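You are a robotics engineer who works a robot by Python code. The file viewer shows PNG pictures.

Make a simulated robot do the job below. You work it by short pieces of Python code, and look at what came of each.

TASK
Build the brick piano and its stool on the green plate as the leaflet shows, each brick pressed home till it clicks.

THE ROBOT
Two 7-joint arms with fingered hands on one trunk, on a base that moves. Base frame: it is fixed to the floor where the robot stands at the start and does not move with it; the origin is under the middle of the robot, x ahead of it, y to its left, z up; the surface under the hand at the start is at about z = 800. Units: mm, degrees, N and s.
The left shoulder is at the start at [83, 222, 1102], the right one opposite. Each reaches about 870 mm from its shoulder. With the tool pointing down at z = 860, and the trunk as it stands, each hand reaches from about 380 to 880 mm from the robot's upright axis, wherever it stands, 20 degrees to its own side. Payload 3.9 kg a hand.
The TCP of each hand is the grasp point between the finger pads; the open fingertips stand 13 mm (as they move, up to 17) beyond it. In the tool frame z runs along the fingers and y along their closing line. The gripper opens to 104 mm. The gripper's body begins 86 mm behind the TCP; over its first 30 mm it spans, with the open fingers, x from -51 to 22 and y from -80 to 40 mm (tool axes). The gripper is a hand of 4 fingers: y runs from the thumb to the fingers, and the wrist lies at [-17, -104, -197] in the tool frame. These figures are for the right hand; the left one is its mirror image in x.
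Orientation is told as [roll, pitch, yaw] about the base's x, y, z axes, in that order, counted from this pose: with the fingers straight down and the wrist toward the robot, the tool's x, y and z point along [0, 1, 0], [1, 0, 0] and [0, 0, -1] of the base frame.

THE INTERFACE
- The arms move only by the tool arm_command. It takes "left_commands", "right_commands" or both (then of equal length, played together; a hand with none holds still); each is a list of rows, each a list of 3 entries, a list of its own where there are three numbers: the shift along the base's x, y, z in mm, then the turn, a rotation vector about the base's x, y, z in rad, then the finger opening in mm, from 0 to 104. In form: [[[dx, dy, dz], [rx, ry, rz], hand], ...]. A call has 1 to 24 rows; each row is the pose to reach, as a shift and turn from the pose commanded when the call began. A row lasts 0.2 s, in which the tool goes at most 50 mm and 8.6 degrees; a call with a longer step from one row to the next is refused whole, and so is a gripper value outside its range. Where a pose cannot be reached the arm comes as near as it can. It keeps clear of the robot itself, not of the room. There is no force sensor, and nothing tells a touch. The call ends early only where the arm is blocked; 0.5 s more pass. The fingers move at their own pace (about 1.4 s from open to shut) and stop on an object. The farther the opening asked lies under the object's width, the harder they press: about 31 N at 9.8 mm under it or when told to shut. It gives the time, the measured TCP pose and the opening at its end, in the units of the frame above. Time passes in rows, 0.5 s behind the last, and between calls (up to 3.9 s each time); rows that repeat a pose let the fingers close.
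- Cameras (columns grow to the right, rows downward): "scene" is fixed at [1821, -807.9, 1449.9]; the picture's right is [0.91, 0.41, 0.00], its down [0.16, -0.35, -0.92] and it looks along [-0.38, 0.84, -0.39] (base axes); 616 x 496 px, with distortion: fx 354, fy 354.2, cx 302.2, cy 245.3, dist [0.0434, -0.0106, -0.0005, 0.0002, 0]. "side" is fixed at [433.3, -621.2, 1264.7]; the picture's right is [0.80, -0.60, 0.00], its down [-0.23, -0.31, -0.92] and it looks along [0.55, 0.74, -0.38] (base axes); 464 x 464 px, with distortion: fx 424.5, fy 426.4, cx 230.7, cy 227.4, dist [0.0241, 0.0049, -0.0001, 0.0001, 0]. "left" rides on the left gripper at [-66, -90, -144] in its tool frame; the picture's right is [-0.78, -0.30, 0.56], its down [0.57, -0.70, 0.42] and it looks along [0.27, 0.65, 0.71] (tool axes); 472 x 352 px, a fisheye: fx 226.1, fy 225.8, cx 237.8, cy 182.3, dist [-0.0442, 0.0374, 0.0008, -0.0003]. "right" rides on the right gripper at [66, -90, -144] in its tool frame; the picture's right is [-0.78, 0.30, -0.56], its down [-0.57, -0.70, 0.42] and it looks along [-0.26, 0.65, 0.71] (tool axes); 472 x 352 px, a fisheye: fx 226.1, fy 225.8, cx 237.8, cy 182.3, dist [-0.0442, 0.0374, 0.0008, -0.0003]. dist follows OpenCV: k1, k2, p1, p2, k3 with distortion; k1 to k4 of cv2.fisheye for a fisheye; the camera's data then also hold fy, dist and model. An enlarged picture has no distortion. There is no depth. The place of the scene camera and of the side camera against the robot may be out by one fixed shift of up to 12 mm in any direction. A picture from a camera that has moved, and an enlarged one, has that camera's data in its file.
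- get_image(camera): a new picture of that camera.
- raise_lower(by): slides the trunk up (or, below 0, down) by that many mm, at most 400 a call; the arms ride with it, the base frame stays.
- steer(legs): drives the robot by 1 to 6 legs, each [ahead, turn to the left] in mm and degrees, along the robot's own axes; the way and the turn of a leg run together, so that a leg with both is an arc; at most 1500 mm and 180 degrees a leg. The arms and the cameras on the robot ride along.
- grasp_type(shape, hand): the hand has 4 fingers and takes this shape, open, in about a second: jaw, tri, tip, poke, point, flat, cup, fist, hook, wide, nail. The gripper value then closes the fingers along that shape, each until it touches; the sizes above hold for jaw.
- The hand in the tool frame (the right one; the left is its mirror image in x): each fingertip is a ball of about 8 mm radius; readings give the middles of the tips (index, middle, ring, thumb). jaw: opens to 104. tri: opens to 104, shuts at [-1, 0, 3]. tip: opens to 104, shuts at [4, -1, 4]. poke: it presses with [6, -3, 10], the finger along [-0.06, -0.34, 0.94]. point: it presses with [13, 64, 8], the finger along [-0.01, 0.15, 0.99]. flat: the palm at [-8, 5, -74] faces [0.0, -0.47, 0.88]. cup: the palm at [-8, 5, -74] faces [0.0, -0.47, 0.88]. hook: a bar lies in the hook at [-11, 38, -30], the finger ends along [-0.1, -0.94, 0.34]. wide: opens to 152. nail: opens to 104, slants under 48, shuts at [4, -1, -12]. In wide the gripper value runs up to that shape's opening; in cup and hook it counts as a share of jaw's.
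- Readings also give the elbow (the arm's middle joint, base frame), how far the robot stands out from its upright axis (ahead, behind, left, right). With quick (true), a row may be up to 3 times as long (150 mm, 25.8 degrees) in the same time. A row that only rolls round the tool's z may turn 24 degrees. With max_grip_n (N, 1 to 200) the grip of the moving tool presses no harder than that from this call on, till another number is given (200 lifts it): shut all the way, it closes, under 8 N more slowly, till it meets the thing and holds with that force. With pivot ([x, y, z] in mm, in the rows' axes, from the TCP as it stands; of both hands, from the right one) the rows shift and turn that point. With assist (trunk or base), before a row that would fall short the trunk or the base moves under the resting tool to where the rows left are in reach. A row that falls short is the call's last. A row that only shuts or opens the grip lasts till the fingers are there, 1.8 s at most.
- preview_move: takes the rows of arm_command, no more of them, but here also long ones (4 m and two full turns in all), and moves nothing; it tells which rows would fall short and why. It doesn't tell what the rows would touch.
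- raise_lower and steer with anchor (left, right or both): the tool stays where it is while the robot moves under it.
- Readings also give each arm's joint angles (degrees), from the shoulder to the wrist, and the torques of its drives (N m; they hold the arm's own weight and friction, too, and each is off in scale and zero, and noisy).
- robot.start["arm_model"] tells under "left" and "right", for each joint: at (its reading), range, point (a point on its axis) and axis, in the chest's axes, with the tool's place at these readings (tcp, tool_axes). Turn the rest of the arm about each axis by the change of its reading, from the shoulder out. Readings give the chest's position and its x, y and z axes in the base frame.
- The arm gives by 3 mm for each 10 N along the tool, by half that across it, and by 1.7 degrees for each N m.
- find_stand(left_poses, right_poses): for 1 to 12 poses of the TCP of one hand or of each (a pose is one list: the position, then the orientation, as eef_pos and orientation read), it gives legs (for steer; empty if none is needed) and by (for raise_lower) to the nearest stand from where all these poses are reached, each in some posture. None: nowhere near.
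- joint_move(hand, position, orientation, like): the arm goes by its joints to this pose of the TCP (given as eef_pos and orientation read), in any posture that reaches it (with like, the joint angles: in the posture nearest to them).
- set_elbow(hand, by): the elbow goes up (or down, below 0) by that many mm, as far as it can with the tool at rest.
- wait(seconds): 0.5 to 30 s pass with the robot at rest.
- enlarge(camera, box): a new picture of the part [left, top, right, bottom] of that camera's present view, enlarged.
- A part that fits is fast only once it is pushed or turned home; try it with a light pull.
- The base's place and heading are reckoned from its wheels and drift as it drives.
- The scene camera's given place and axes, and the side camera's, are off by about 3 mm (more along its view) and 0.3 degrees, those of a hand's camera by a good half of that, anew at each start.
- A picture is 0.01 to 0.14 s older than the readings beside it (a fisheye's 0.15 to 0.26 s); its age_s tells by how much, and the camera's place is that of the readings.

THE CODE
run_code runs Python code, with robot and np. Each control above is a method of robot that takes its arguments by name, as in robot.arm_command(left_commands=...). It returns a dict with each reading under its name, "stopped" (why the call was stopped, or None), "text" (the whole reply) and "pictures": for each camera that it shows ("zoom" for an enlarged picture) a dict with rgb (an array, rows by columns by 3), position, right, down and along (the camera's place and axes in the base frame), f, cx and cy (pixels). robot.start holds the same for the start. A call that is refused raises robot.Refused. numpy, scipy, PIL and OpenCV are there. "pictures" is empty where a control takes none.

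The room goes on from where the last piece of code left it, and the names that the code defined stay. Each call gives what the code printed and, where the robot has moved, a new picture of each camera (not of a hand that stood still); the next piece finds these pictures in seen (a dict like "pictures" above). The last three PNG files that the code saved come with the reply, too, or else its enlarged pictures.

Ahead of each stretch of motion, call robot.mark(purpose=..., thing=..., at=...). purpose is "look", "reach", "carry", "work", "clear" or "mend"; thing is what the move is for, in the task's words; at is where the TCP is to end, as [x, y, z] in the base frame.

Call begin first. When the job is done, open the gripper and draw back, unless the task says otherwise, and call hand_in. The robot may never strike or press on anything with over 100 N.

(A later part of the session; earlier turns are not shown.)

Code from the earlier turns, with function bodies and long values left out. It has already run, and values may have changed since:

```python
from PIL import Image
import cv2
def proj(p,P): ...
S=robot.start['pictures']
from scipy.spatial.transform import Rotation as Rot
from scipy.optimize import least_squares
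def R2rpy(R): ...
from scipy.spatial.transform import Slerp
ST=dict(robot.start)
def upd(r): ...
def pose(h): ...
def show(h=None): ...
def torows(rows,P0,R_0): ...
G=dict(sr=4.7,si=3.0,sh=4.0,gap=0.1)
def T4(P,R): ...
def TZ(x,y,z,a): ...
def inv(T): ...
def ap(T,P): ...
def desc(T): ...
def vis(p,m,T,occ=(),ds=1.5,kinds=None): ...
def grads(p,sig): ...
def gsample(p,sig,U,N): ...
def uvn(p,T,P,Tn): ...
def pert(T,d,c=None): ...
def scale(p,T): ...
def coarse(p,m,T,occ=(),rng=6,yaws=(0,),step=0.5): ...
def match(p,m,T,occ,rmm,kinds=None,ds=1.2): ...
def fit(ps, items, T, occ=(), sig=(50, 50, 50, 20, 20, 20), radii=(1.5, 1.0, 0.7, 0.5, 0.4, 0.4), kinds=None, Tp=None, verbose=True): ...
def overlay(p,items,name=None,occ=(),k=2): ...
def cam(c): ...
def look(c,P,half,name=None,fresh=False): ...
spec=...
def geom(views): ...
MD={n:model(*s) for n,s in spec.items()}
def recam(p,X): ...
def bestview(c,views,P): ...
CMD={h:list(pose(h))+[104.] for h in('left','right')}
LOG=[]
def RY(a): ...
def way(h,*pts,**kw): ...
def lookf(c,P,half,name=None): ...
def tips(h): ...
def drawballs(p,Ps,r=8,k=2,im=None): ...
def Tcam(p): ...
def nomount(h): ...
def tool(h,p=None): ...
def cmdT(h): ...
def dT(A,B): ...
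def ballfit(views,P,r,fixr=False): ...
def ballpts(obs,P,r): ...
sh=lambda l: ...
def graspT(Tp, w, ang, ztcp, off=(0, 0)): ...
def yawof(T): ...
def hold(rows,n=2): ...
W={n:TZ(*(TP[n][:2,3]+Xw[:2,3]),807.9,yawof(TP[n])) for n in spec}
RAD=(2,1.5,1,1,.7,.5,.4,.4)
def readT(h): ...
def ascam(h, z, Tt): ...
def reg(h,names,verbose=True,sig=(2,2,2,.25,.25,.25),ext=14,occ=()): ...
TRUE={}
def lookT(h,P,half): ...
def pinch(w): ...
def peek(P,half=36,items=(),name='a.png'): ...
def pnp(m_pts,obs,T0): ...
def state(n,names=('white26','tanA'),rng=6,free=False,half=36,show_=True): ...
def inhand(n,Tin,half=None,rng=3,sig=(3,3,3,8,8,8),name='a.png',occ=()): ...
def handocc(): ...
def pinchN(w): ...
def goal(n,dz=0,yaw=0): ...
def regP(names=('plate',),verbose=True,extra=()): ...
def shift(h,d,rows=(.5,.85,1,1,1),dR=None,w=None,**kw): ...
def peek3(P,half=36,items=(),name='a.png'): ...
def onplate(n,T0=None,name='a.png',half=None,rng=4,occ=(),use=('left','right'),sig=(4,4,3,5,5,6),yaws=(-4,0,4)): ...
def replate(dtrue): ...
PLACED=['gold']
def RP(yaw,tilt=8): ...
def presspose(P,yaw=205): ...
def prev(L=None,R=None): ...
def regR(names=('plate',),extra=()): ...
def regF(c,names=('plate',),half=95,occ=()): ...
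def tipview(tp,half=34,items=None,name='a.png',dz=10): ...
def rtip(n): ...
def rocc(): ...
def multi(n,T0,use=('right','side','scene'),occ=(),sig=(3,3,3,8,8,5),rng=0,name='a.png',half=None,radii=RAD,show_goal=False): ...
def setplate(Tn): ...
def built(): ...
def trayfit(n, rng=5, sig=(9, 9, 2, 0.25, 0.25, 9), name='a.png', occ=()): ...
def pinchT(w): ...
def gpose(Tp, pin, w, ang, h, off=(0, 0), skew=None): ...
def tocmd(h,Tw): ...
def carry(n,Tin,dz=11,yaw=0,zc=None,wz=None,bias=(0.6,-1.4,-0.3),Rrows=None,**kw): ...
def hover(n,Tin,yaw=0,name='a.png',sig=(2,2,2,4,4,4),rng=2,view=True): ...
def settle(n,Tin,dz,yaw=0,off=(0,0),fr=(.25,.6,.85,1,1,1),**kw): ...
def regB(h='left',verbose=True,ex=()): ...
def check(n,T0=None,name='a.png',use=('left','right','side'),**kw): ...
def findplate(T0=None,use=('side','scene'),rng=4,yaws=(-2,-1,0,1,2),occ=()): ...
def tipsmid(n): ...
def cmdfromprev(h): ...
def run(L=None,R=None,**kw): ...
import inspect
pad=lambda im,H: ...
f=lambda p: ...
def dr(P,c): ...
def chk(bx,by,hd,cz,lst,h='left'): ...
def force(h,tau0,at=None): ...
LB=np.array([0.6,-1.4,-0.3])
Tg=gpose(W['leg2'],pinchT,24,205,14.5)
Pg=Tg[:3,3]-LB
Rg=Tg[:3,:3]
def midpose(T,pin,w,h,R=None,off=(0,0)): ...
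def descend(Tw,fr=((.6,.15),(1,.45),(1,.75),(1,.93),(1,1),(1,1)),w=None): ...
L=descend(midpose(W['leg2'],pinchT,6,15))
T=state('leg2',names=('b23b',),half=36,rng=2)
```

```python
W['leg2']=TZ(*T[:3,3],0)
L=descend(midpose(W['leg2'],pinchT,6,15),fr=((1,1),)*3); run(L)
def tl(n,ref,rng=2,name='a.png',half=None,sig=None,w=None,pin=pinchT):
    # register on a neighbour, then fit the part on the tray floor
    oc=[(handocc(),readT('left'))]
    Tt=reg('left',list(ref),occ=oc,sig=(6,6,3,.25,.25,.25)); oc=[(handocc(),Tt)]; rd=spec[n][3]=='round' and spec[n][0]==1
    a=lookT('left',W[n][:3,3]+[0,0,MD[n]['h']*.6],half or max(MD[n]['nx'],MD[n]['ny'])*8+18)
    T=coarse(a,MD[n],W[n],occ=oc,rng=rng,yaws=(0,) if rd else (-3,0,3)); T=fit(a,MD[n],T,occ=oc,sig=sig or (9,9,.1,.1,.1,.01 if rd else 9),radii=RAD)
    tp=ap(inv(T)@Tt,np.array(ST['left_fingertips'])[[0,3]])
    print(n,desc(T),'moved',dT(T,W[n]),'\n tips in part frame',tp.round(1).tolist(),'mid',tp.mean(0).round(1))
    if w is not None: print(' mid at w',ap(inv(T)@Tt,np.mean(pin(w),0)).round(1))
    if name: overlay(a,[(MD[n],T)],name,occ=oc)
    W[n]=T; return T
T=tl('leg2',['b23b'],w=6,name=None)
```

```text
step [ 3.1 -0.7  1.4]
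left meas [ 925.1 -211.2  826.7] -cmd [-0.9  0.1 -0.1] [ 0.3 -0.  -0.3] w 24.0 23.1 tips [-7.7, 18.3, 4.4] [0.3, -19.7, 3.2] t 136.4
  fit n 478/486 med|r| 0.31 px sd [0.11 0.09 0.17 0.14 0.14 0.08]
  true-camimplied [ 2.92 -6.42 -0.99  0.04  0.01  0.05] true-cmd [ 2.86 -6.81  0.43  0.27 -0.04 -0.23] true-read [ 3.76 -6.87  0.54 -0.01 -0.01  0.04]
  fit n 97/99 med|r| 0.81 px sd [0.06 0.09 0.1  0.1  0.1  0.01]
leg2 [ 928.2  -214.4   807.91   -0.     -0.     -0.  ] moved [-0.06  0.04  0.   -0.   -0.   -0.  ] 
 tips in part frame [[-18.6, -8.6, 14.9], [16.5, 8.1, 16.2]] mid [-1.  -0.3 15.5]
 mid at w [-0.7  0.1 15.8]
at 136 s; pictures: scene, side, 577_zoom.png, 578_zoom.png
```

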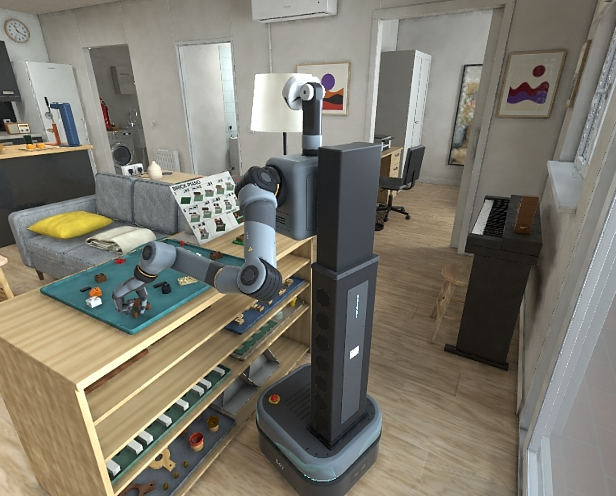

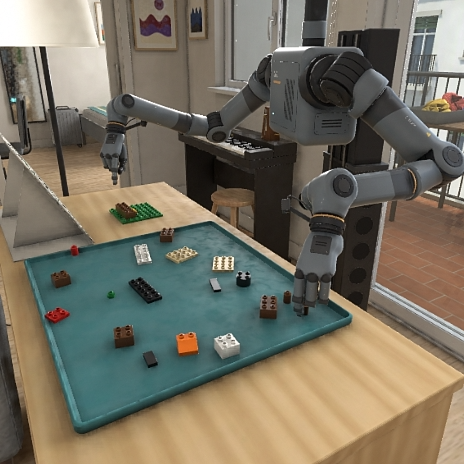

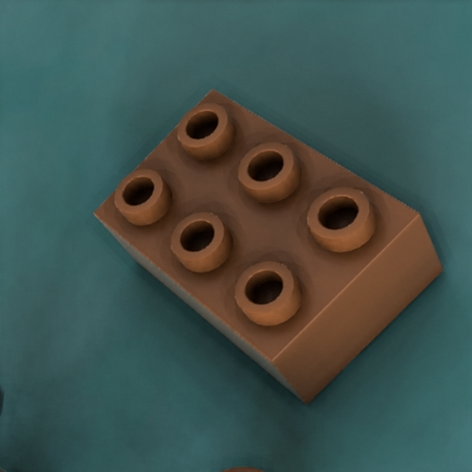

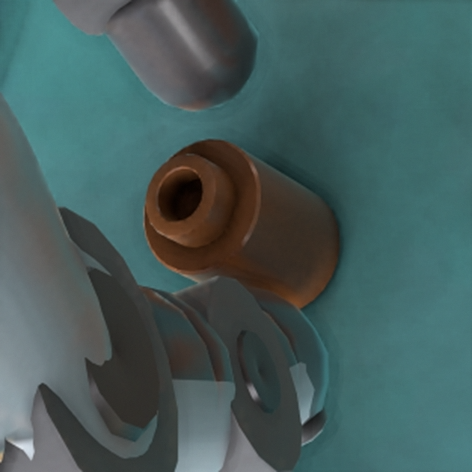

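```python
P,R_,w=CMD['left']; P=P+[0.6,0,-0.8]
run([(P,R_,0.)]*7,max_grip_n=5)
reg('left',['b23b'],sig=(6,6,3,.25,.25,.25))
Tin=inhand('leg2',inv(TRUE['left'])@W['leg2'],sig=(3,3,1,8,8,.01),half=26)
```

```text
left meas [ 926.8 -210.6  825.5] -cmd [ 0.2  0.7 -0.5] [ 0.3 -0.1 -0.3] w 0.0 0.0 tips [-7.5, 4.3, 3.4] [-0.2, -3.4, 2.3] t 138.7
  fit n 477/486 med|r| 0.33 px sd [0.11 0.09 0.17 0.14 0.14 0.08]
  true-camimplied [ 3.79 -6.51 -1.06  0.02  0.02  0.05] true-cmd [ 2.96 -6.55 -0.37  0.32 -0.05 -0.19] true-read [ 2.76 -7.21  0.14 -0.02  0.06  0.09]
  fit n 14/34 med|r| 0.97 px sd [0.24 0.98 0.98 1.99 0.81 0.06]
leg2 [ 928.27 -216.02  808.01   -7.48   -0.79    0.05] slip in tool axes [ 1.33  0.93 -0.12 -3.91  6.42 -0.01] tips [[-6.5, -0.3, 14.4], [4.1, -1.6, 15.2]]
at 139 s; pictures: scene, left, side, a.png
```

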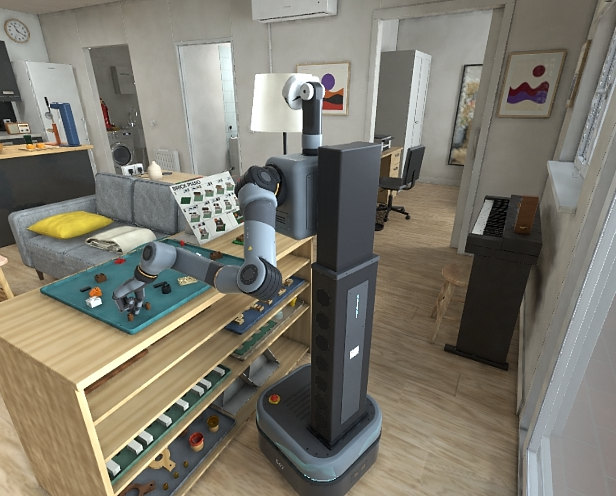

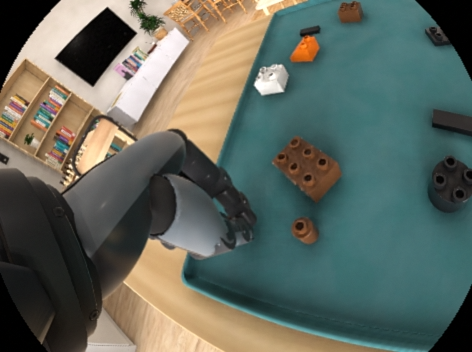

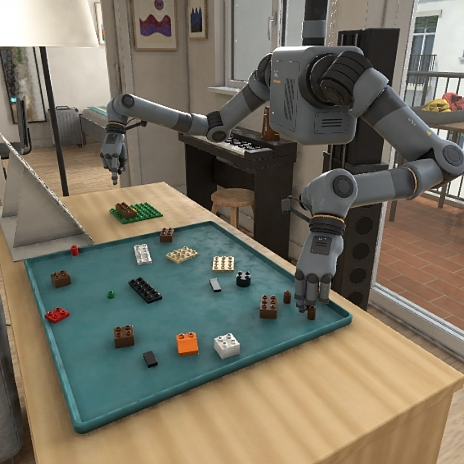

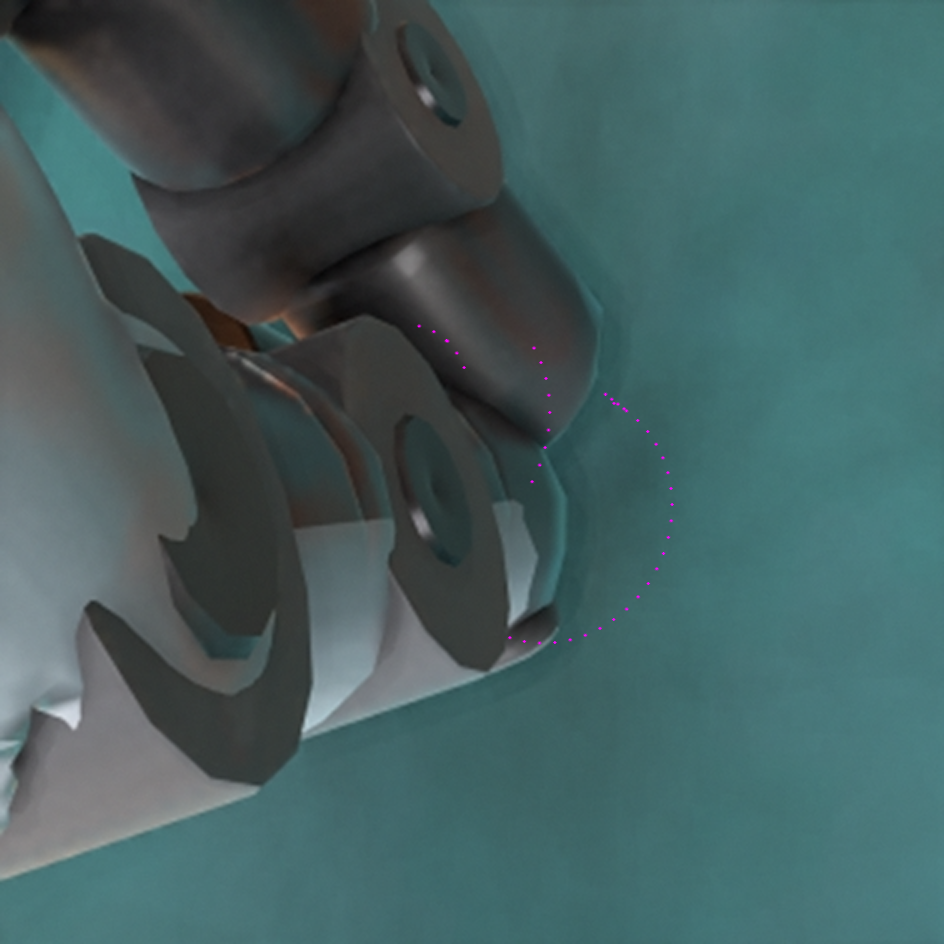

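```python
for c in('side','scene'): S[c]=cam(c)
a=lookf('side',W['leg2'][:3,3]+[0,-5,15],45); b=lookf('scene',W['leg2'][:3,3]+[0,-5,15],45)
f=lambda p:cv2.resize(p['rgb'],(900,int(900*p['rgb'].shape[0]/p['rgb'].shape[1])),interpolation=cv2.INTER_CUBIC)
Image.fromarray(np.hstack([f(a)[:720],f(b)[:720]])).save('a.png')
for z in(a,b):
    T1=coarse(z,MD['leg1'],W['leg1'],rng=5); T1=fit(z,MD['leg1'],T1,sig=(9,9,.1,.1,.1,.01)); print('leg1',desc(T1))
    T2=coarse(z,MD['leg2'],W['leg2']@TZ(7,-12,0,0),rng=9); T2=fit(z,MD['leg2'],T2,sig=(9,9,.1,.1,.1,.01)); print('leg2',desc(T2), ap(inv(TRUE['left']),T2[:3,3]).round(1))
for l in LOG:
    if l[0]=='left' and l[3]<12: print(l[3],l[6]['left_shape'],l[6]['left_width'],l[6]['left_fingertips'][0],l[6]['left_fingertips'][3],l[6]['time'])
```

```text
fit n 105/127 med|r| 0.51 px sd [0.16 0.18 0.1  0.1  0.1  0.01]
leg1 [ 925.86 -164.13  807.9    -0.      0.     -0.  ]
  fit n 102/128 med|r| 0.58 px sd [0.16 0.16 0.1  0.1  0.1  0.01]
leg2 [ 928.84 -231.16  807.9     0.      0.      0.  ] [10.2  8.7 17.7]
  fit n 118/127 med|r| 0.39 px sd [0.2  0.14 0.1  0.1  0.1  0.01]
leg1 [ 923.92 -165.13  807.9     0.01   -0.01   -0.  ]
  fit n 126/127 med|r| 0.62 px sd [0.19 0.13 0.1  0.1  0.1  0.01]
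leg2 [ 926.83 -232.27  807.9    -0.     -0.      0.  ] [ 9.9 11.  17.7]
0 tip 22.2 [-7.7, 17.3, 4.4] [0.0, -19.9, 4.1] 41.8
0 tip 0.0 [-6.6, 1.4, 3.6] [2.2, -6.0, 1.6] 43.1
11.5 tip 11.4 [-7.6, 4.6, 1.8] [1.8, -6.4, 0.3] 49.0
11.5 tip 11.4 [-8.0, 12.0, 3.9] [-0.2, -15.0, 3.2] 50.2
0 nail 4.6 [-8.6, 5.0, -13.2] [0.1, -13.9, -13.7] 56.4
10 nail 10.2 [-7.8, 13.0, -12.5] [-0.3, -13.7, -13.2] 61.9
6.5 nail 9.1 [-8.0, 10.9, -12.0] [-1.1, -12.4, -13.8] 62.7
6.5 nail 5.9 [-7.4, 10.0, -12.1] [-0.4, -12.2, -12.8] 64.0
0 nail 6.3 [-8.4, 7.1, -13.0] [0.0, -13.3, -14.3] 71.4
0 nail 2.5 [-7.6, 6.1, -11.4] [0.1, -14.3, -12.8] 72.6
0.0 nail 2.5 [-7.6, 6.1, -11.4] [0.1, -14.3, -12.8] 76.8
0.0 nail 2.5 [-7.6, 6.1, -11.4] [0.1, -14.3, -12.8] 78.2
0.0 nail 2.8 [-7.6, 6.1, -11.4] [-0.1, -12.8, -13.3] 79.1
0 tip 13.5 [-7.7, 15.4, 5.0] [3.4, -19.8, 2.2] 105.4
0 tip 15.0 [-7.7, 15.4, 5.0] [2.7, -21.2, 3.2] 106.5
0.0 tip 11.4 [-7.7, 15.4, 5.0] [3.3, -19.8, 4.1] 110.6
0.0 tip 11.6 [-7.7, 15.4, 5.0] [2.8, -18.2, 2.4] 111.9
0.0 tip 11.5 [-7.7, 15.4, 5.0] [3.8, -18.5, 2.9] 113.2
0.0 tip 10.4 [-7.7, 15.4, 5.0] [5.0, -17.8, 2.3] 114.8
3 tip 2.1 [-6.9, 8.5, 4.2] [0.0, -10.1, 3.0] 119.2
3 tip 5.6 [-6.2, 7.5, 3.6] [0.0, -8.8, 1.5] 121.4
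3 tip 6.1 [-7.4, 5.9, 2.6] [-0.4, -7.5, 1.8] 122.7
3 tip 6.1 [-7.4, 5.9, 2.6] [-0.4, -7.5, 1.8] 123.2
3 tip 6.3 [-7.4, 5.9, 2.6] [-0.4, -7.5, 1.8] 124.3
0.0 tip 0.0 [-7.5, 4.3, 3.4] [-0.2, -3.4, 2.3] 138.7
at 139 s; pictures: a.png
```

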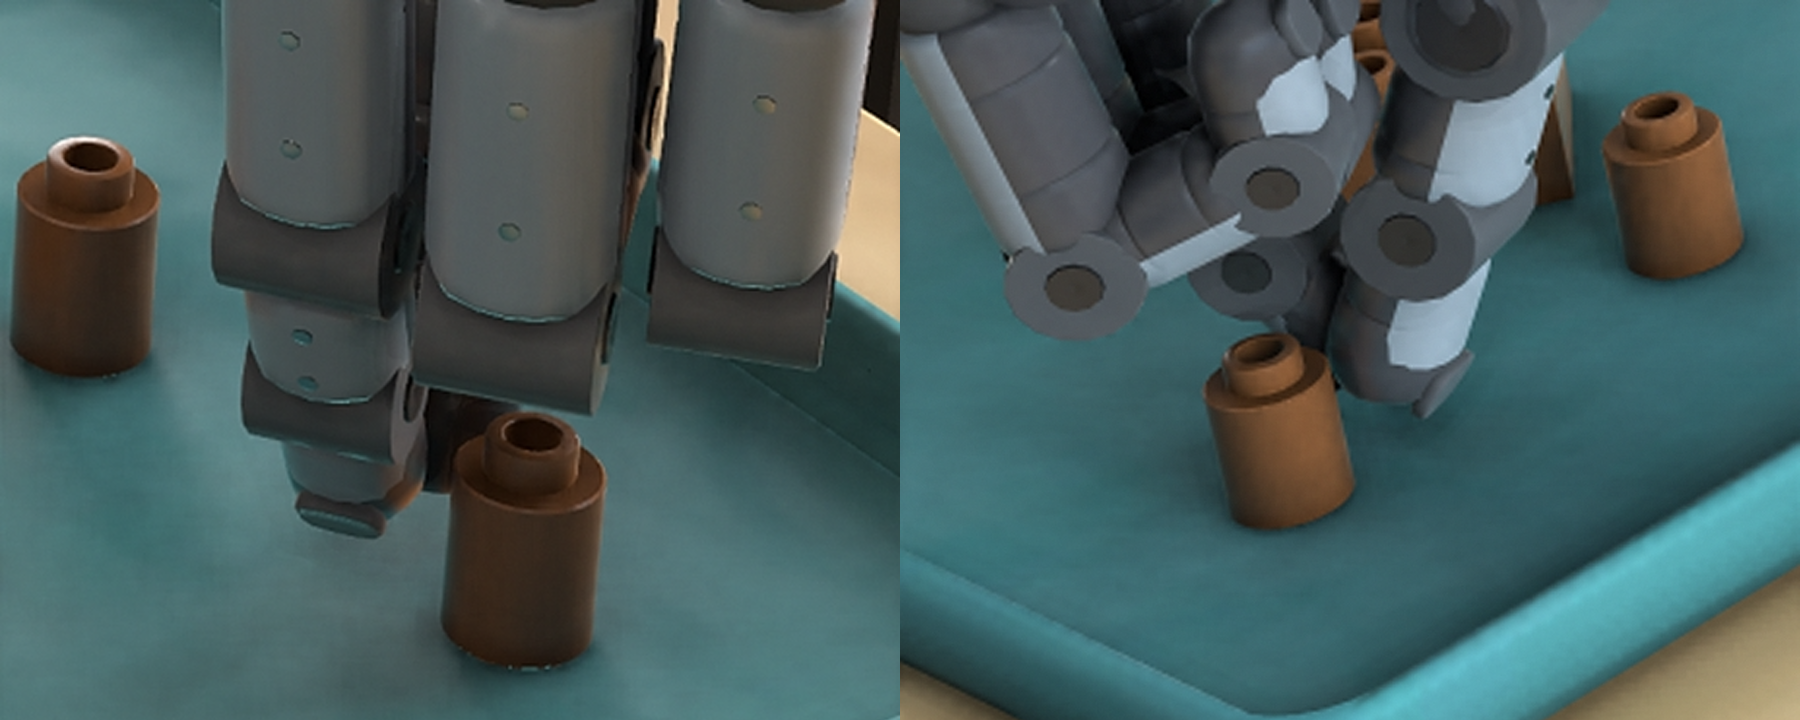

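```python
W['leg2']=TZ(929.5,-232.3,807.9,0)
robot.mark(purpose='mend',thing='brown round leg brick',at=[927,-225,826])
shift('left',[0,0,32],rows=(.25,.7,1))
r=upd(robot.grasp_type(shape='tri',hand='left')); print(ST['left_width'],ST['left_fingertips']); CMD['left'][2]=104.
P,R_,w=CMD['left']; Tw=T4(W['leg2'][:3,3]+[0,0,15+24]-R_@[1.5,0,3.5],R_); Pc=Tw[:3,3]-[3,-6.6,-.3]
run([(P+(Pc-P)*f,R_,26.) for f in(.3,.7,1,1,1,1)]); print(ST['left_fingertips'])
T=tl('leg2',['b23b'],rng=4)
```

```text
left meas [ 927.1 -211.7  858.5] -cmd [ 0.5 -0.4  0.5] [ 0.3 -0.  -0.3] w 0.0 0.0 tips [-7.5, 4.3, 3.4] [-0.1, -5.5, 1.1] t 139.8
91.7 [[-12.4, 54.1, 4.3], [10.5, 52.9, 4.1], [30.4, -6.7, -54.7], [-0.3, -56.0, 1.7]]
left meas [ 925.4 -224.1  850.9] -cmd [-0.2  0.4  0.2] [ 0.3 -0.1 -0.3] w 26.0 28.6 tips [-8.8, 19.2, 3.8] [-0.4, -24.1, 2.9] t 142.6
[[-8.8, 19.2, 3.8], [10.1, 19.3, 4.0], [29.7, -7.2, -53.9], [-0.4, -24.1, 2.9]]
  fit n 352/489 med|r| 0.69 px sd [0.15 0.11 0.3  0.18 0.18 0.13]
  true-camimplied [ 0.84 -4.68 -1.31 -0.24  0.08  0.03] true-cmd [ 1.1  -5.61 -0.41 -0.02  0.08 -0.16] true-read [ 1.29 -6.02 -0.61 -0.36  0.2   0.12]
  fit n 103/105 med|r| 0.74 px sd [0.05 0.08 0.1  0.1  0.1  0.01]
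leg2 [ 927.6  -231.36  807.91    0.02    0.01    0.  ] moved [-1.9   0.94  0.01  0.02  0.01 -0.  ] 
 tips in part frame [[-21.5, -3.4, 38.6], [18.0, 16.2, 39.4]] mid [-1.8  6.4 39. ]
at 143 s; pictures: scene, left, side, a.png
```

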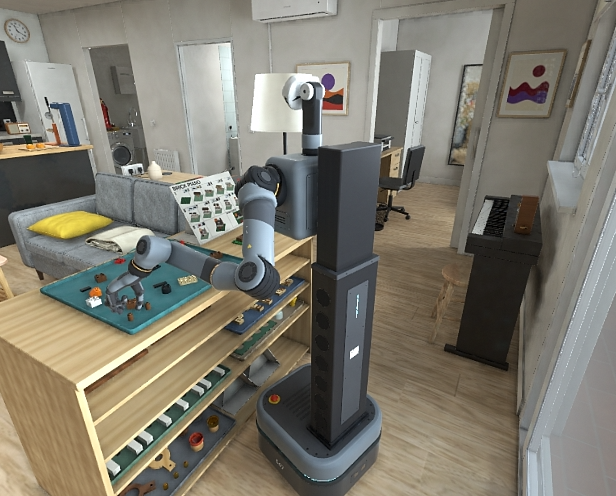

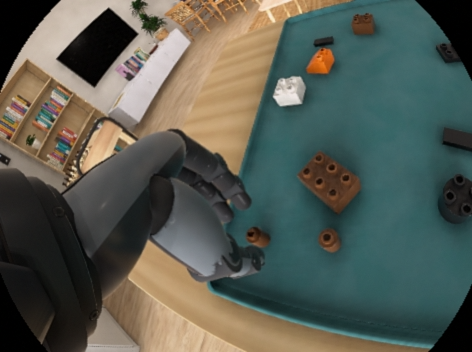

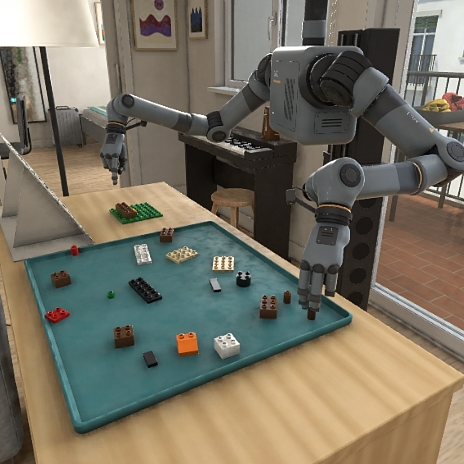

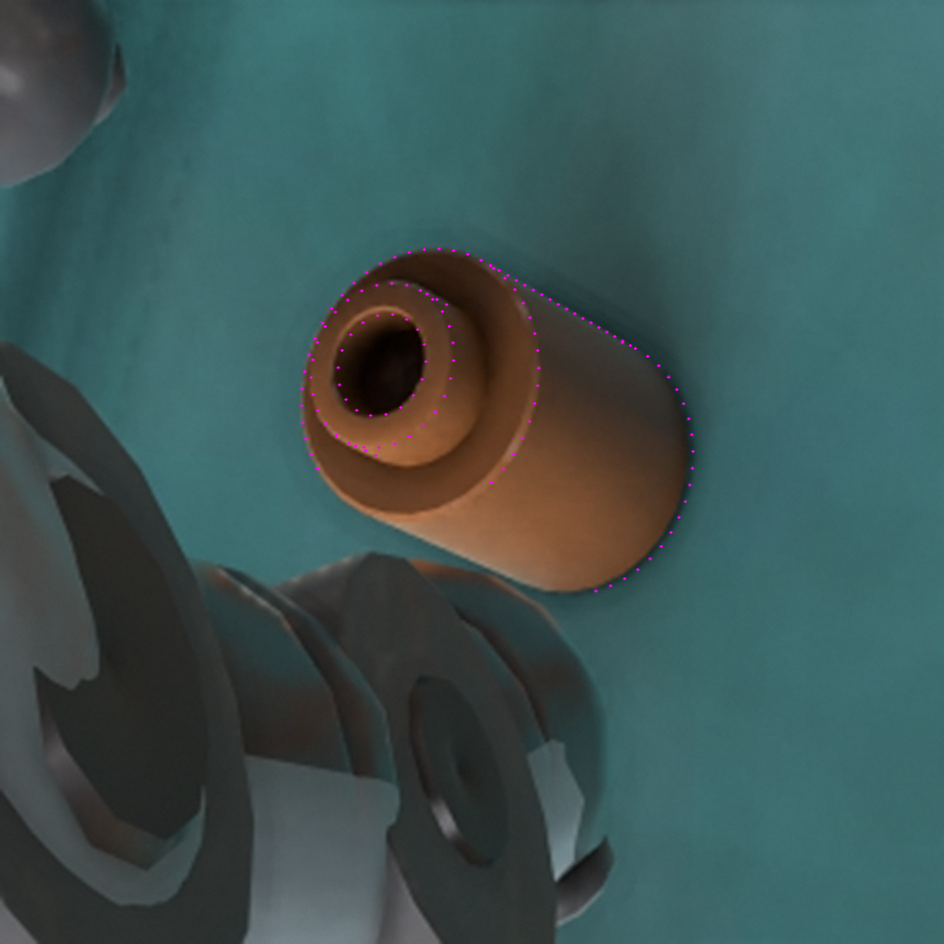

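```python
src=inspect.getsource(reg).replace('occ=()):','occ=(),rng=3.5):').replace('rng=3.5); T=fit','rng=rng); T=fit'); exec(src)
T0=readT('left'); T0[:3,:3]=tool('left')[:3,:3]; TRUE['left']=T0
res={}
for n in('b23b','white22','orange','b22b','black26','blackround','leg1','tile13'):
    try:
        z=lookT('left',W[n][:3,3]+[0,0,MD[n]['h']*.6],max(MD[n]['nx'],MD[n]['ny'])*8+22)
        T=coarse(z,MD[n],W[n],rng=9,step=.6); T=fit(z,MD[n],T,sig=(9,9,.3,.1,.1,3 if n!='leg1' else .01),radii=RAD); res[n]=T; print(n,W[n][:2,3].round(),dT(T,W[n]))
    except Exception as e: print(n,e)
```

```text
fit n 461/489 med|r| 0.34 px sd [0.1  0.06 0.19 0.09 0.09 0.11]
b23b [ 874. -173.] [-2.13  6.03  0.11 -0.01 -0.   -0.  ]
  fit n 324/352 med|r| 0.32 px sd [0.26 0.13 0.21 0.09 0.09 0.18]
white22 [ 744. -228.] [-2.2   5.9   0.05 -0.04 -0.01  0.  ]
  fit n 230/291 med|r| 0.29 px sd [0.39 0.09 0.25 0.09 0.1  0.23]
orange [ 691. -188.] [-2.22  6.02  0.02 -0.01 -0.   -0.16]
  fit n 328/350 med|r| 0.31 px sd [0.51 0.06 0.24 0.09 0.09 0.23]
b22b [ 609. -111.] [-2.15  5.92 -0.05 -0.01 -0.02 -0.18]
  fit n 358/393 med|r| 0.31 px sd [0.42 0.19 0.27 0.1  0.1  0.33]
black26 [702.  27.] [-1.43  4.41  0.02  0.   -0.   -0.33]
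  fit n 267/283 med|r| 0.40 px sd [0.09 0.09 0.23 0.09 0.09 0.2 ]
blackround [893. -58.] [-2.09  4.68  0.04 -0.01  0.02 -0.14]
  fit n 130/133 med|r| 0.49 px sd [0.07 0.09 0.28 0.1  0.1  0.01]
leg1 [ 926. -165.] [-2.18  5.24  0.01 -0.01  0.01 -0.  ]
  fit n 116/120 med|r| 0.49 px sd [0.22 0.13 0.3  0.1  0.1  0.35]
tile13 [836. -35.] [-1.78  4.75 -0.07 -0.   -0.01 -0.04]
at 143 s; pictures: 601_zoom.png, 602_zoom.png, 603_zoom.png
```

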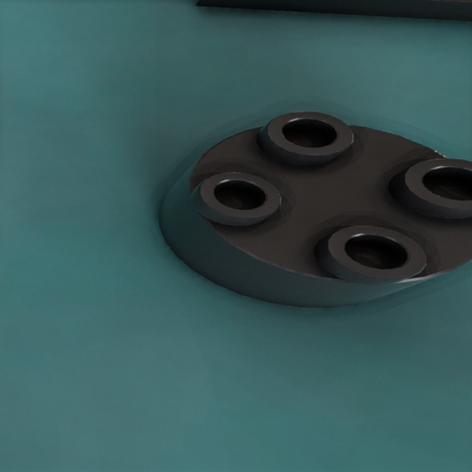

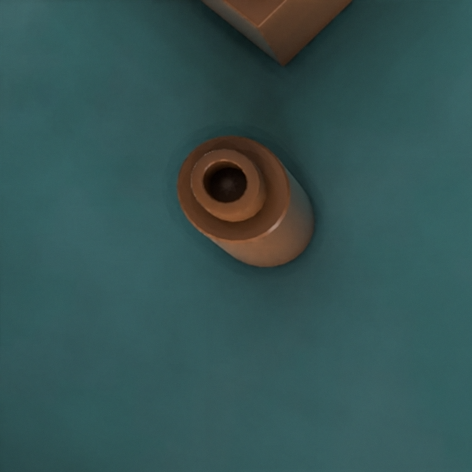

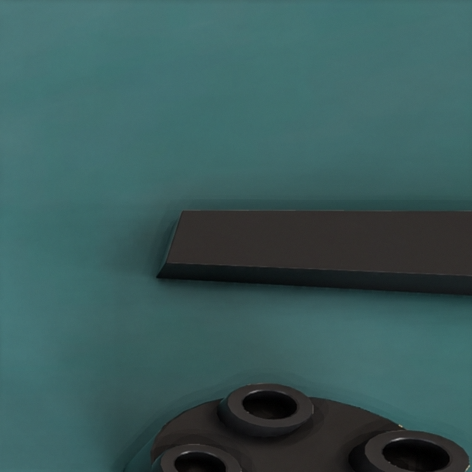

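```python
for n in W:
    if n in ['plate']+PLACED: continue
    if n in res: W[n]=TZ(res[n][0,3],res[n][1,3],807.9,yawof(res[n]))
    else:
        y=W[n][1,3]; W[n]=TZ(np.interp(y,[-100,0,250],[-2.1,-1.7,-1.2]),np.interp(y,[-100,0,250],[5.8,4.5,2]),0,0)@W[n]
def pinch3(w): # tri: middle of index and middle finger, thumb
    return np.array([np.interp(w,[0,28],[1.5,.7]),np.interp(w,[0,28],[6.5,19.3]),3.9]),np.array([-.2,np.interp(w,[0,28],[-9,-24]),3.])
T=tl('leg2',['b23b'],rng=3,name=None)
Tw=T4(T[:3,3]+[0,0,15]-TRUE['left'][:3,:3]@[0.7,-1.0,3.5],TRUE['left'][:3,:3])
L=descend(Tw); run(hold(L,1))
T=tl('leg2',['b23b']); print('leg in tool',ap(inv(TRUE['left']),T[:3,3]).round(1),ST['left_fingertips'])
```

```text
fit n 479/489 med|r| 0.34 px sd [0.11 0.08 0.21 0.15 0.15 0.09]
  true-camimplied [ 0.23 -0.17 -1.49  0.02 -0.01  0.  ] true-cmd [ 0.49 -1.1  -0.6   0.24 -0.   -0.19] true-read [ 0.68 -1.51 -0.8  -0.1   0.11  0.09]
  fit n 103/105 med|r| 0.63 px sd [0.05 0.08 0.1  0.1  0.09 0.01]
leg2 [ 927.04 -226.68  807.91    0.05    0.01    0.  ] moved [ 1.55 -1.12  0.01  0.03  0.01 -0.  ] 
 tips in part frame [[-21.6, -3.5, 38.4], [17.9, 16.1, 39.3]] mid [-1.8  6.3 38.9]
step [ -0.3  -1.1 -23.7]
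left meas [ 925.3 -224.7  827.8] -cmd [-0.   0.9  0.8] [ 0.3 -0.1 -0.3] w 26.0 26.8 tips [-9.0, 20.4, 4.3] [0.1, -20.3, 3.2] t 144.1
  fit n 476/489 med|r| 0.31 px sd [0.11 0.08 0.18 0.14 0.15 0.09]
  true-camimplied [ 0.28 -1.59 -1.32  0.04  0.06  0.03] true-cmd [ 0.54 -0.45  0.17  0.27 -0.09 -0.18] true-read [ 0.57 -1.39 -0.62 -0.07  0.03  0.09]
  fit n 73/73 med|r| 0.55 px sd [0.06 0.1  0.1  0.1  0.1  0.01]
leg2 [ 927.12 -226.59  807.92    0.06    0.      0.  ] moved [ 0.08  0.09  0.01  0.01 -0.01 -0.  ] 
 tips in part frame [[-22.9, -4.7, 14.9], [14.9, 12.8, 16.1]] mid [-4.   4.  15.5]
leg in tool [ 1.2 -0.6 19.3] [[-9.0, 20.4, 4.3], [10.8, 21.6, 4.9], [29.7, -7.2, -53.9], [0.1, -20.3, 3.2]]
at 144 s; pictures: scene, left, side, a.png
```

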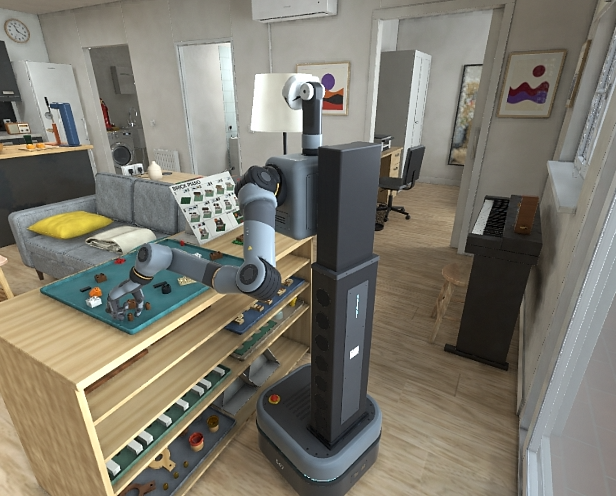

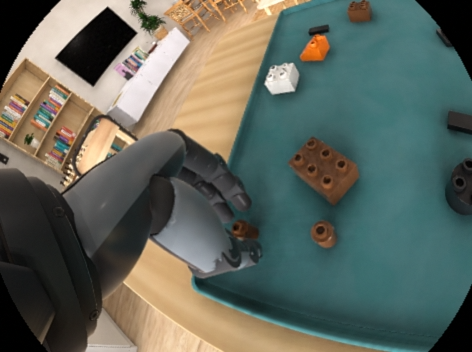

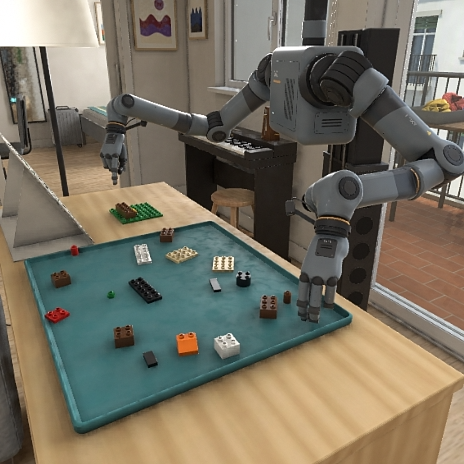

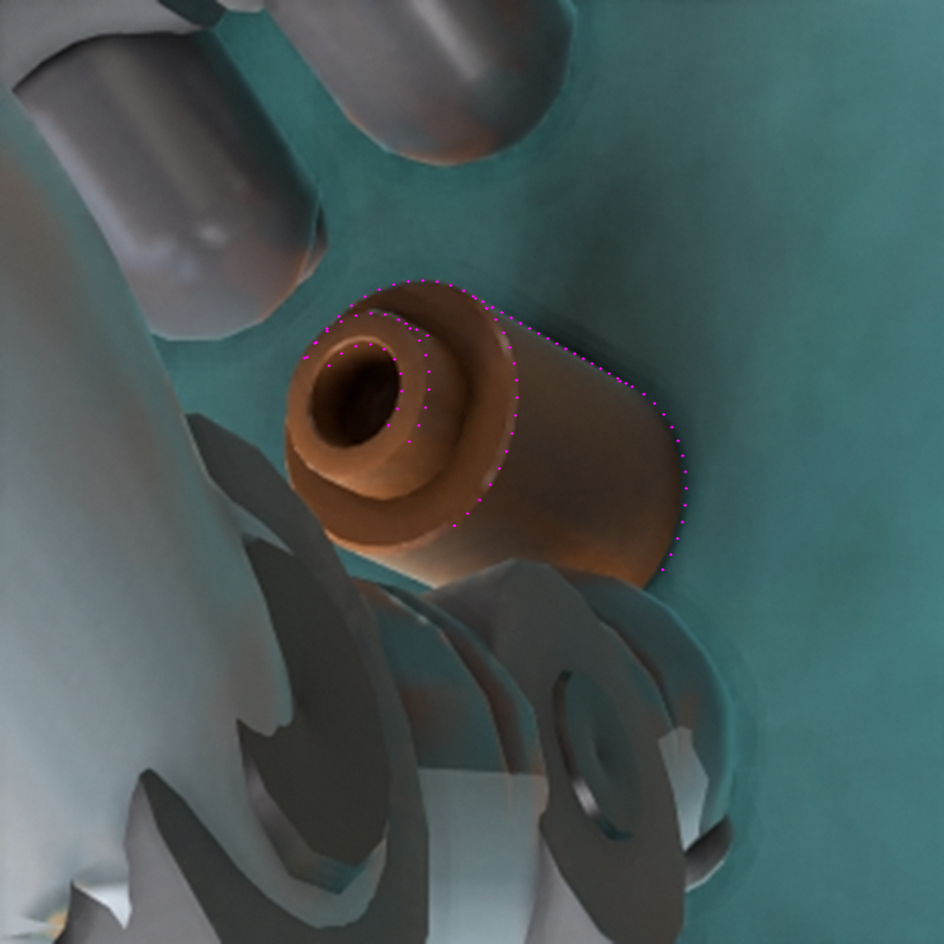

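```python
P,R_,w=CMD['left']; P=P+[1.3,.9,-0.6]
run([(P,R_,0.)]*7,max_grip_n=4); print(ST['left_fingertips'])
reg('left',['b23b'],sig=(6,6,3,.25,.25,.25))
for c in('side','scene'): S[c]=cam(c)
def v3(P,half=30,name='a.png',use=('left','side','scene'),items=()):
    zs=[lookT(c,P,half) if c in('left','right') else lookf(c,np.array(P)+FO(P),half+6) for c in use]
    def f(im):
        s=min(im.shape[:2]); im=im[(im.shape[0]-s)//2:][:s][:,(im.shape[1]-s)//2:][:,:s]; return cv2.resize(im,(660,660),interpolation=cv2.INTER_CUBIC)
    Image.fromarray(np.hstack([f(overlay(z,items) if c in('left','right') else z['rgb']) for c,z in zip(use,zs)])).save(name); return zs
FO=lambda P:np.array([np.interp(P[1],[-100,0,250,400],[2.1,1.7,1.2,0]),np.interp(P[1],[-100,0,250,400],[-5.8,-4.5,-2,0]),0])
zs=v3(W['leg2'][:3,3]+[0,0,14],items=[(MD['leg2'],W['leg2'])])
```

```text
left meas [ 927.4 -226.1  826.2] -cmd [ 0.8 -1.4 -0.2] [ 0.3 -0.1 -0.3] w 0.0 1.1 tips [-7.5, 3.2, 3.5] [0.2, -12.7, 2.6] t 146.0
[[-7.5, 3.2, 3.5], [10.9, 6.1, 4.5], [30.0, -7.5, -58.9], [0.2, -12.7, 2.6]]
  fit n 475/489 med|r| 0.30 px sd [0.12 0.08 0.18 0.14 0.15 0.09]
  true-camimplied [ 0.17 -0.47 -1.52  0.09 -0.    0.14] true-cmd [ 1.24 -1.49 -0.18  0.22 -0.02 -0.21] true-read [ 0.47 -0.13  0.02 -0.12  0.1   0.06]
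at 146 s; pictures: scene, left, side, a.png
```

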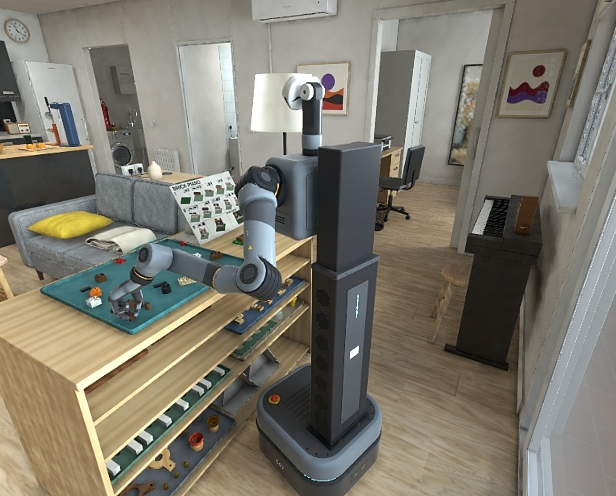

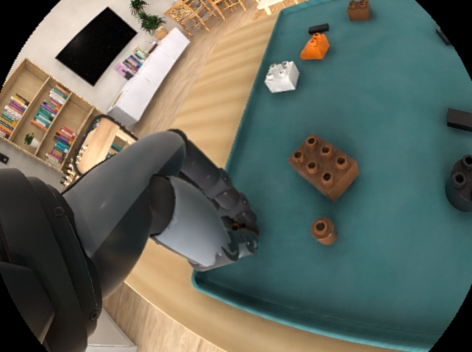

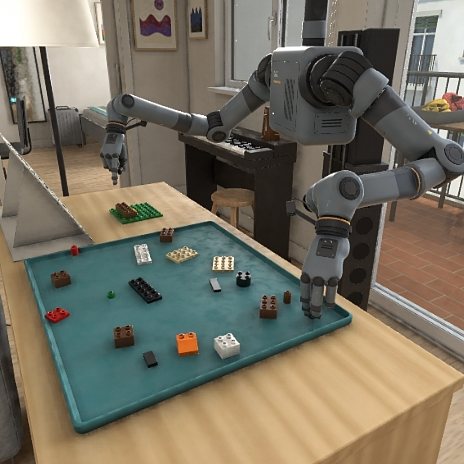

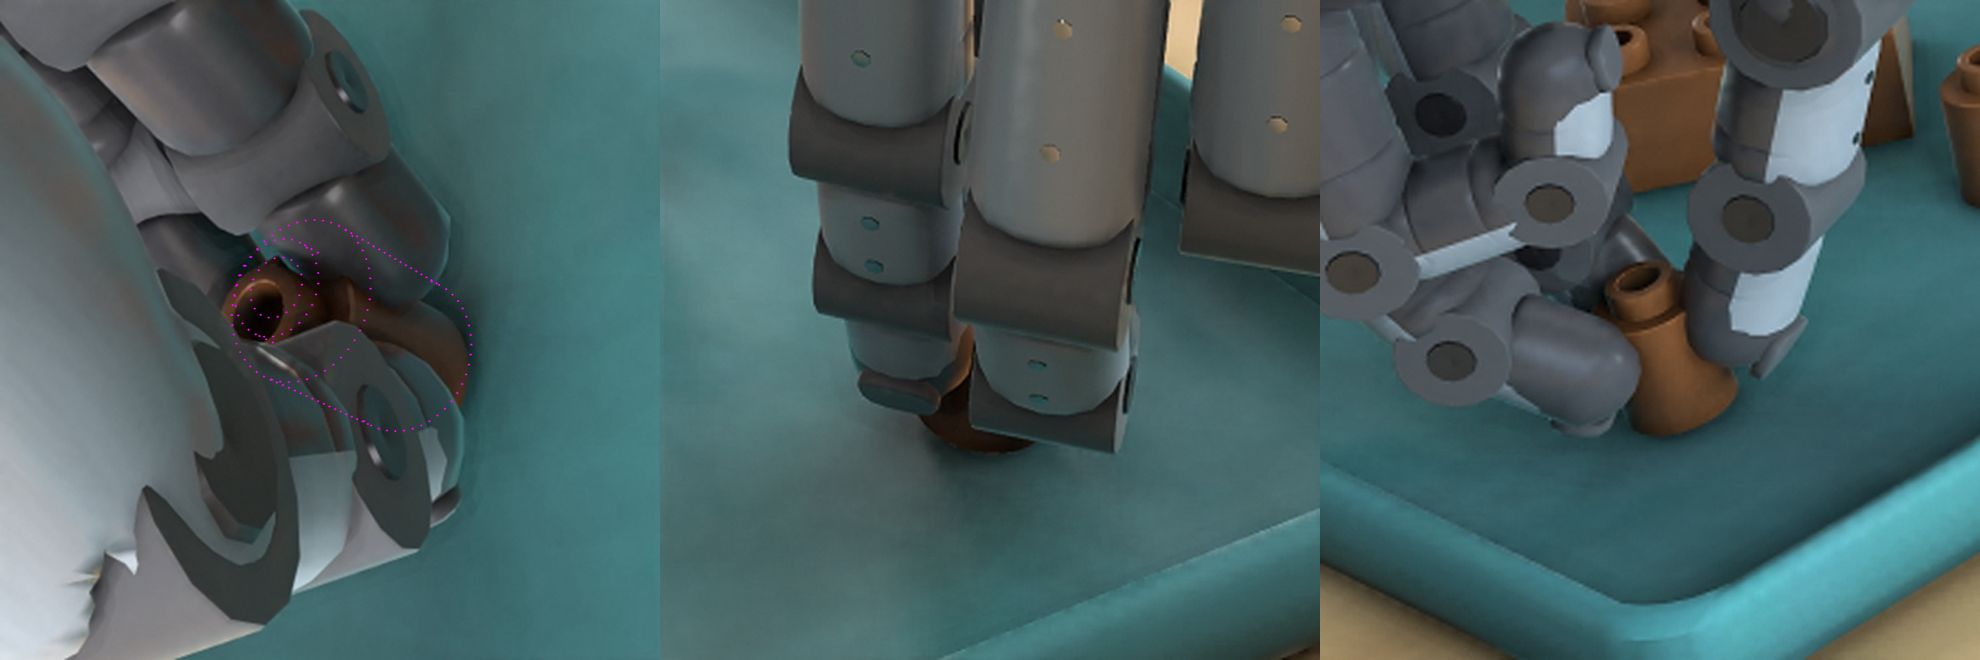

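```python
z=lookT('left',W['leg2'][:3,3]+[0,0,13],20)
im=np.asarray(z['rgb']).astype(float); g=(255*(im/255)**.6).astype(np.uint8)
Image.fromarray(cv2.resize(g,None,fx=2.5,fy=2.5,interpolation=cv2.INTER_CUBIC)).save('a.png'); print(g.shape)
```

```text
(472, 472, 3)
at 146 s; pictures: a.png
```

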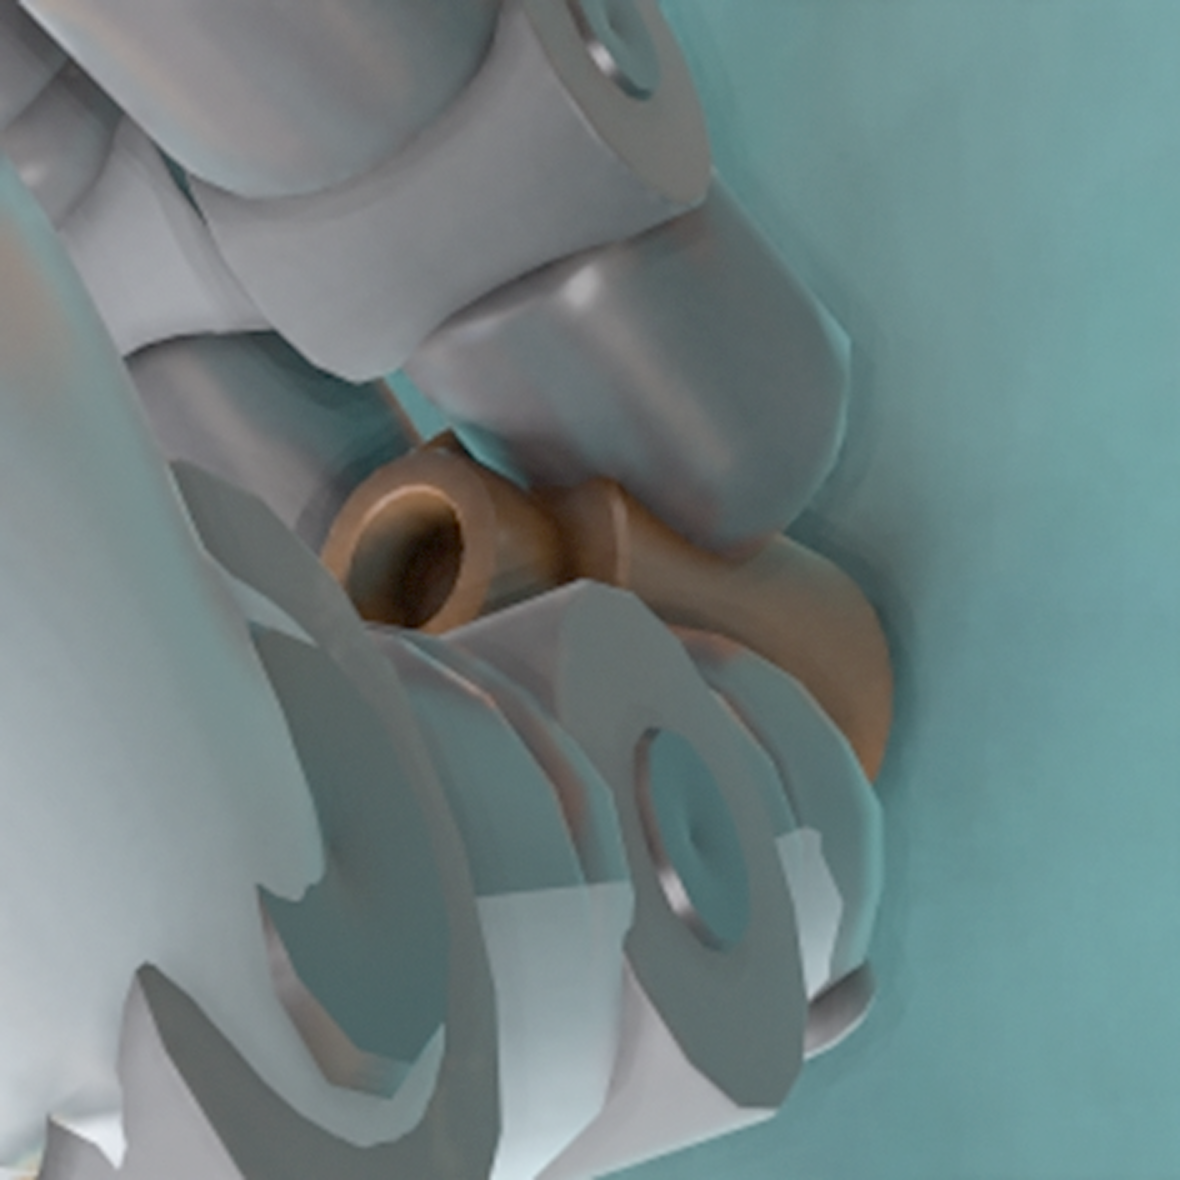

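```python
def cmask(z,col,d=5):
    im=cv2.GaussianBlur(np.asarray(z['rgb']).astype(np.float32),(0,0),1.2)+3; r,g,b=im[...,0],im[...,1],im[...,2]
    m={'brown':(r>1.22*g)&(r>1.55*b),'red':(r>1.8*g)&(r>1.8*b),'green':(g>1.5*r)&(g>1.45*b),'orange':(r>1.3*g)&(r>2.5*b)}[col].astype(np.uint8)
    m=cv2.morphologyEx(m,cv2.MORPH_OPEN,np.ones((3,3),np.uint8))
    m=cv2.dilate(m,cv2.getStructuringElement(cv2.MORPH_ELLIPSE,(2*d+1,2*d+1))); q=dict(z); q['mask']=1-m; return q
def manfit(obs,T0,sig=(3,3,1.5,8,8,.01)):
    # obs: (picture, radius, height, pixel list)
    th=np.linspace(0,2*np.pi,720)
    def res(d):
        T=pert(T0,d); o=[]
        for z,r,h,px in obs:
            uv=proj(z,ap(T,np.c_[r*np.cos(th),r*np.sin(th),np.full(720,h)])); A,B=uv[:-1],uv[1:]
            for p in np.array(px,float):
                k=np.linalg.norm((A+B)/2-p,axis=1).argmin(); e=B[k]-A[k]; o.append((e[0]*(p-A[k])[1]-e[1]*(p-A[k])[0])/np.linalg.norm(e))
        return np.r_[o,d/np.array(sig)]
    s=least_squares(res,np.zeros(6),diff_step=None,x_scale=1,jac='3-point'); print('rms px',np.sqrt(np.mean(s.fun[:-6]**2)).round(2),'sd',np.sqrt(np.diag(np.linalg.inv(s.jac.T@s.jac))).round(2)); return pert(T0,s.x)
k=2.5; px=lambda l:(np.array(l)+.5)/k-.5
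obs=[(z,G['si'],23.2,px([(345,590),(355,545),(385,500),(420,485),(450,497),(466,540),(458,585),(435,618)])),
(z,G['sr'],23.2,px([(322,555),(350,500),(390,463),(430,448),(465,458),(490,500),(497,545),(485,600)])),
(z,7.9,19.2,px([(612,485),(622,520),(626,560),(625,585)])),(z,7.9,0,px([(800,542),(840,570),(872,615),(890,670),(890,720),(875,775)]))]
T1=manfit(obs,W['leg2']); print(desc(T1)); 
zm=cmask(z,'brown'); T2=fit(zm,MD['leg2'],T1,sig=(3,3,1,8,8,.01),radii=(.5,.4,.3,.3)); print(desc(T2))
for T_ in(T1,T2): print(ap(inv(T_)@TRUE['left'],np.array(ST['left_fingertips'])[[0,1,3]]).round(1).tolist(), np.hypot(*ap(inv(T_)@TRUE['left'],np.array(ST['left_fingertips'])[[0,1,3]])[:,:2].T).round(1))
overlay(zm,[(MD['leg2'],T2)],'a.png'); print(G)
```

```text
rms px 1.24 sd [0.16 0.37 0.58 0.31 0.24 0.01]
[ 929.77 -226.18  808.      4.16   -0.32   -0.01]
  fit n 41/42 med|r| 0.46 px sd [0.56 0.5  0.77 0.58 1.3  0.01]
[ 929.85 -225.91  808.      4.96   -0.38   -0.02]
[[-8.9, 5.0, 14.5], [-0.0, -11.4, 14.5], [8.4, 8.6, 15.0]] [10.2 11.4 12. ]
[[-9.0, 5.0, 14.4], [-0.1, -11.4, 14.7], [8.3, 8.6, 14.9]] [10.3 11.4 12. ]
{'sr': 4.65, 'si': 2.87, 'sh': 4.0, 'gap': 0.2}
at 146 s; pictures: a.png
```

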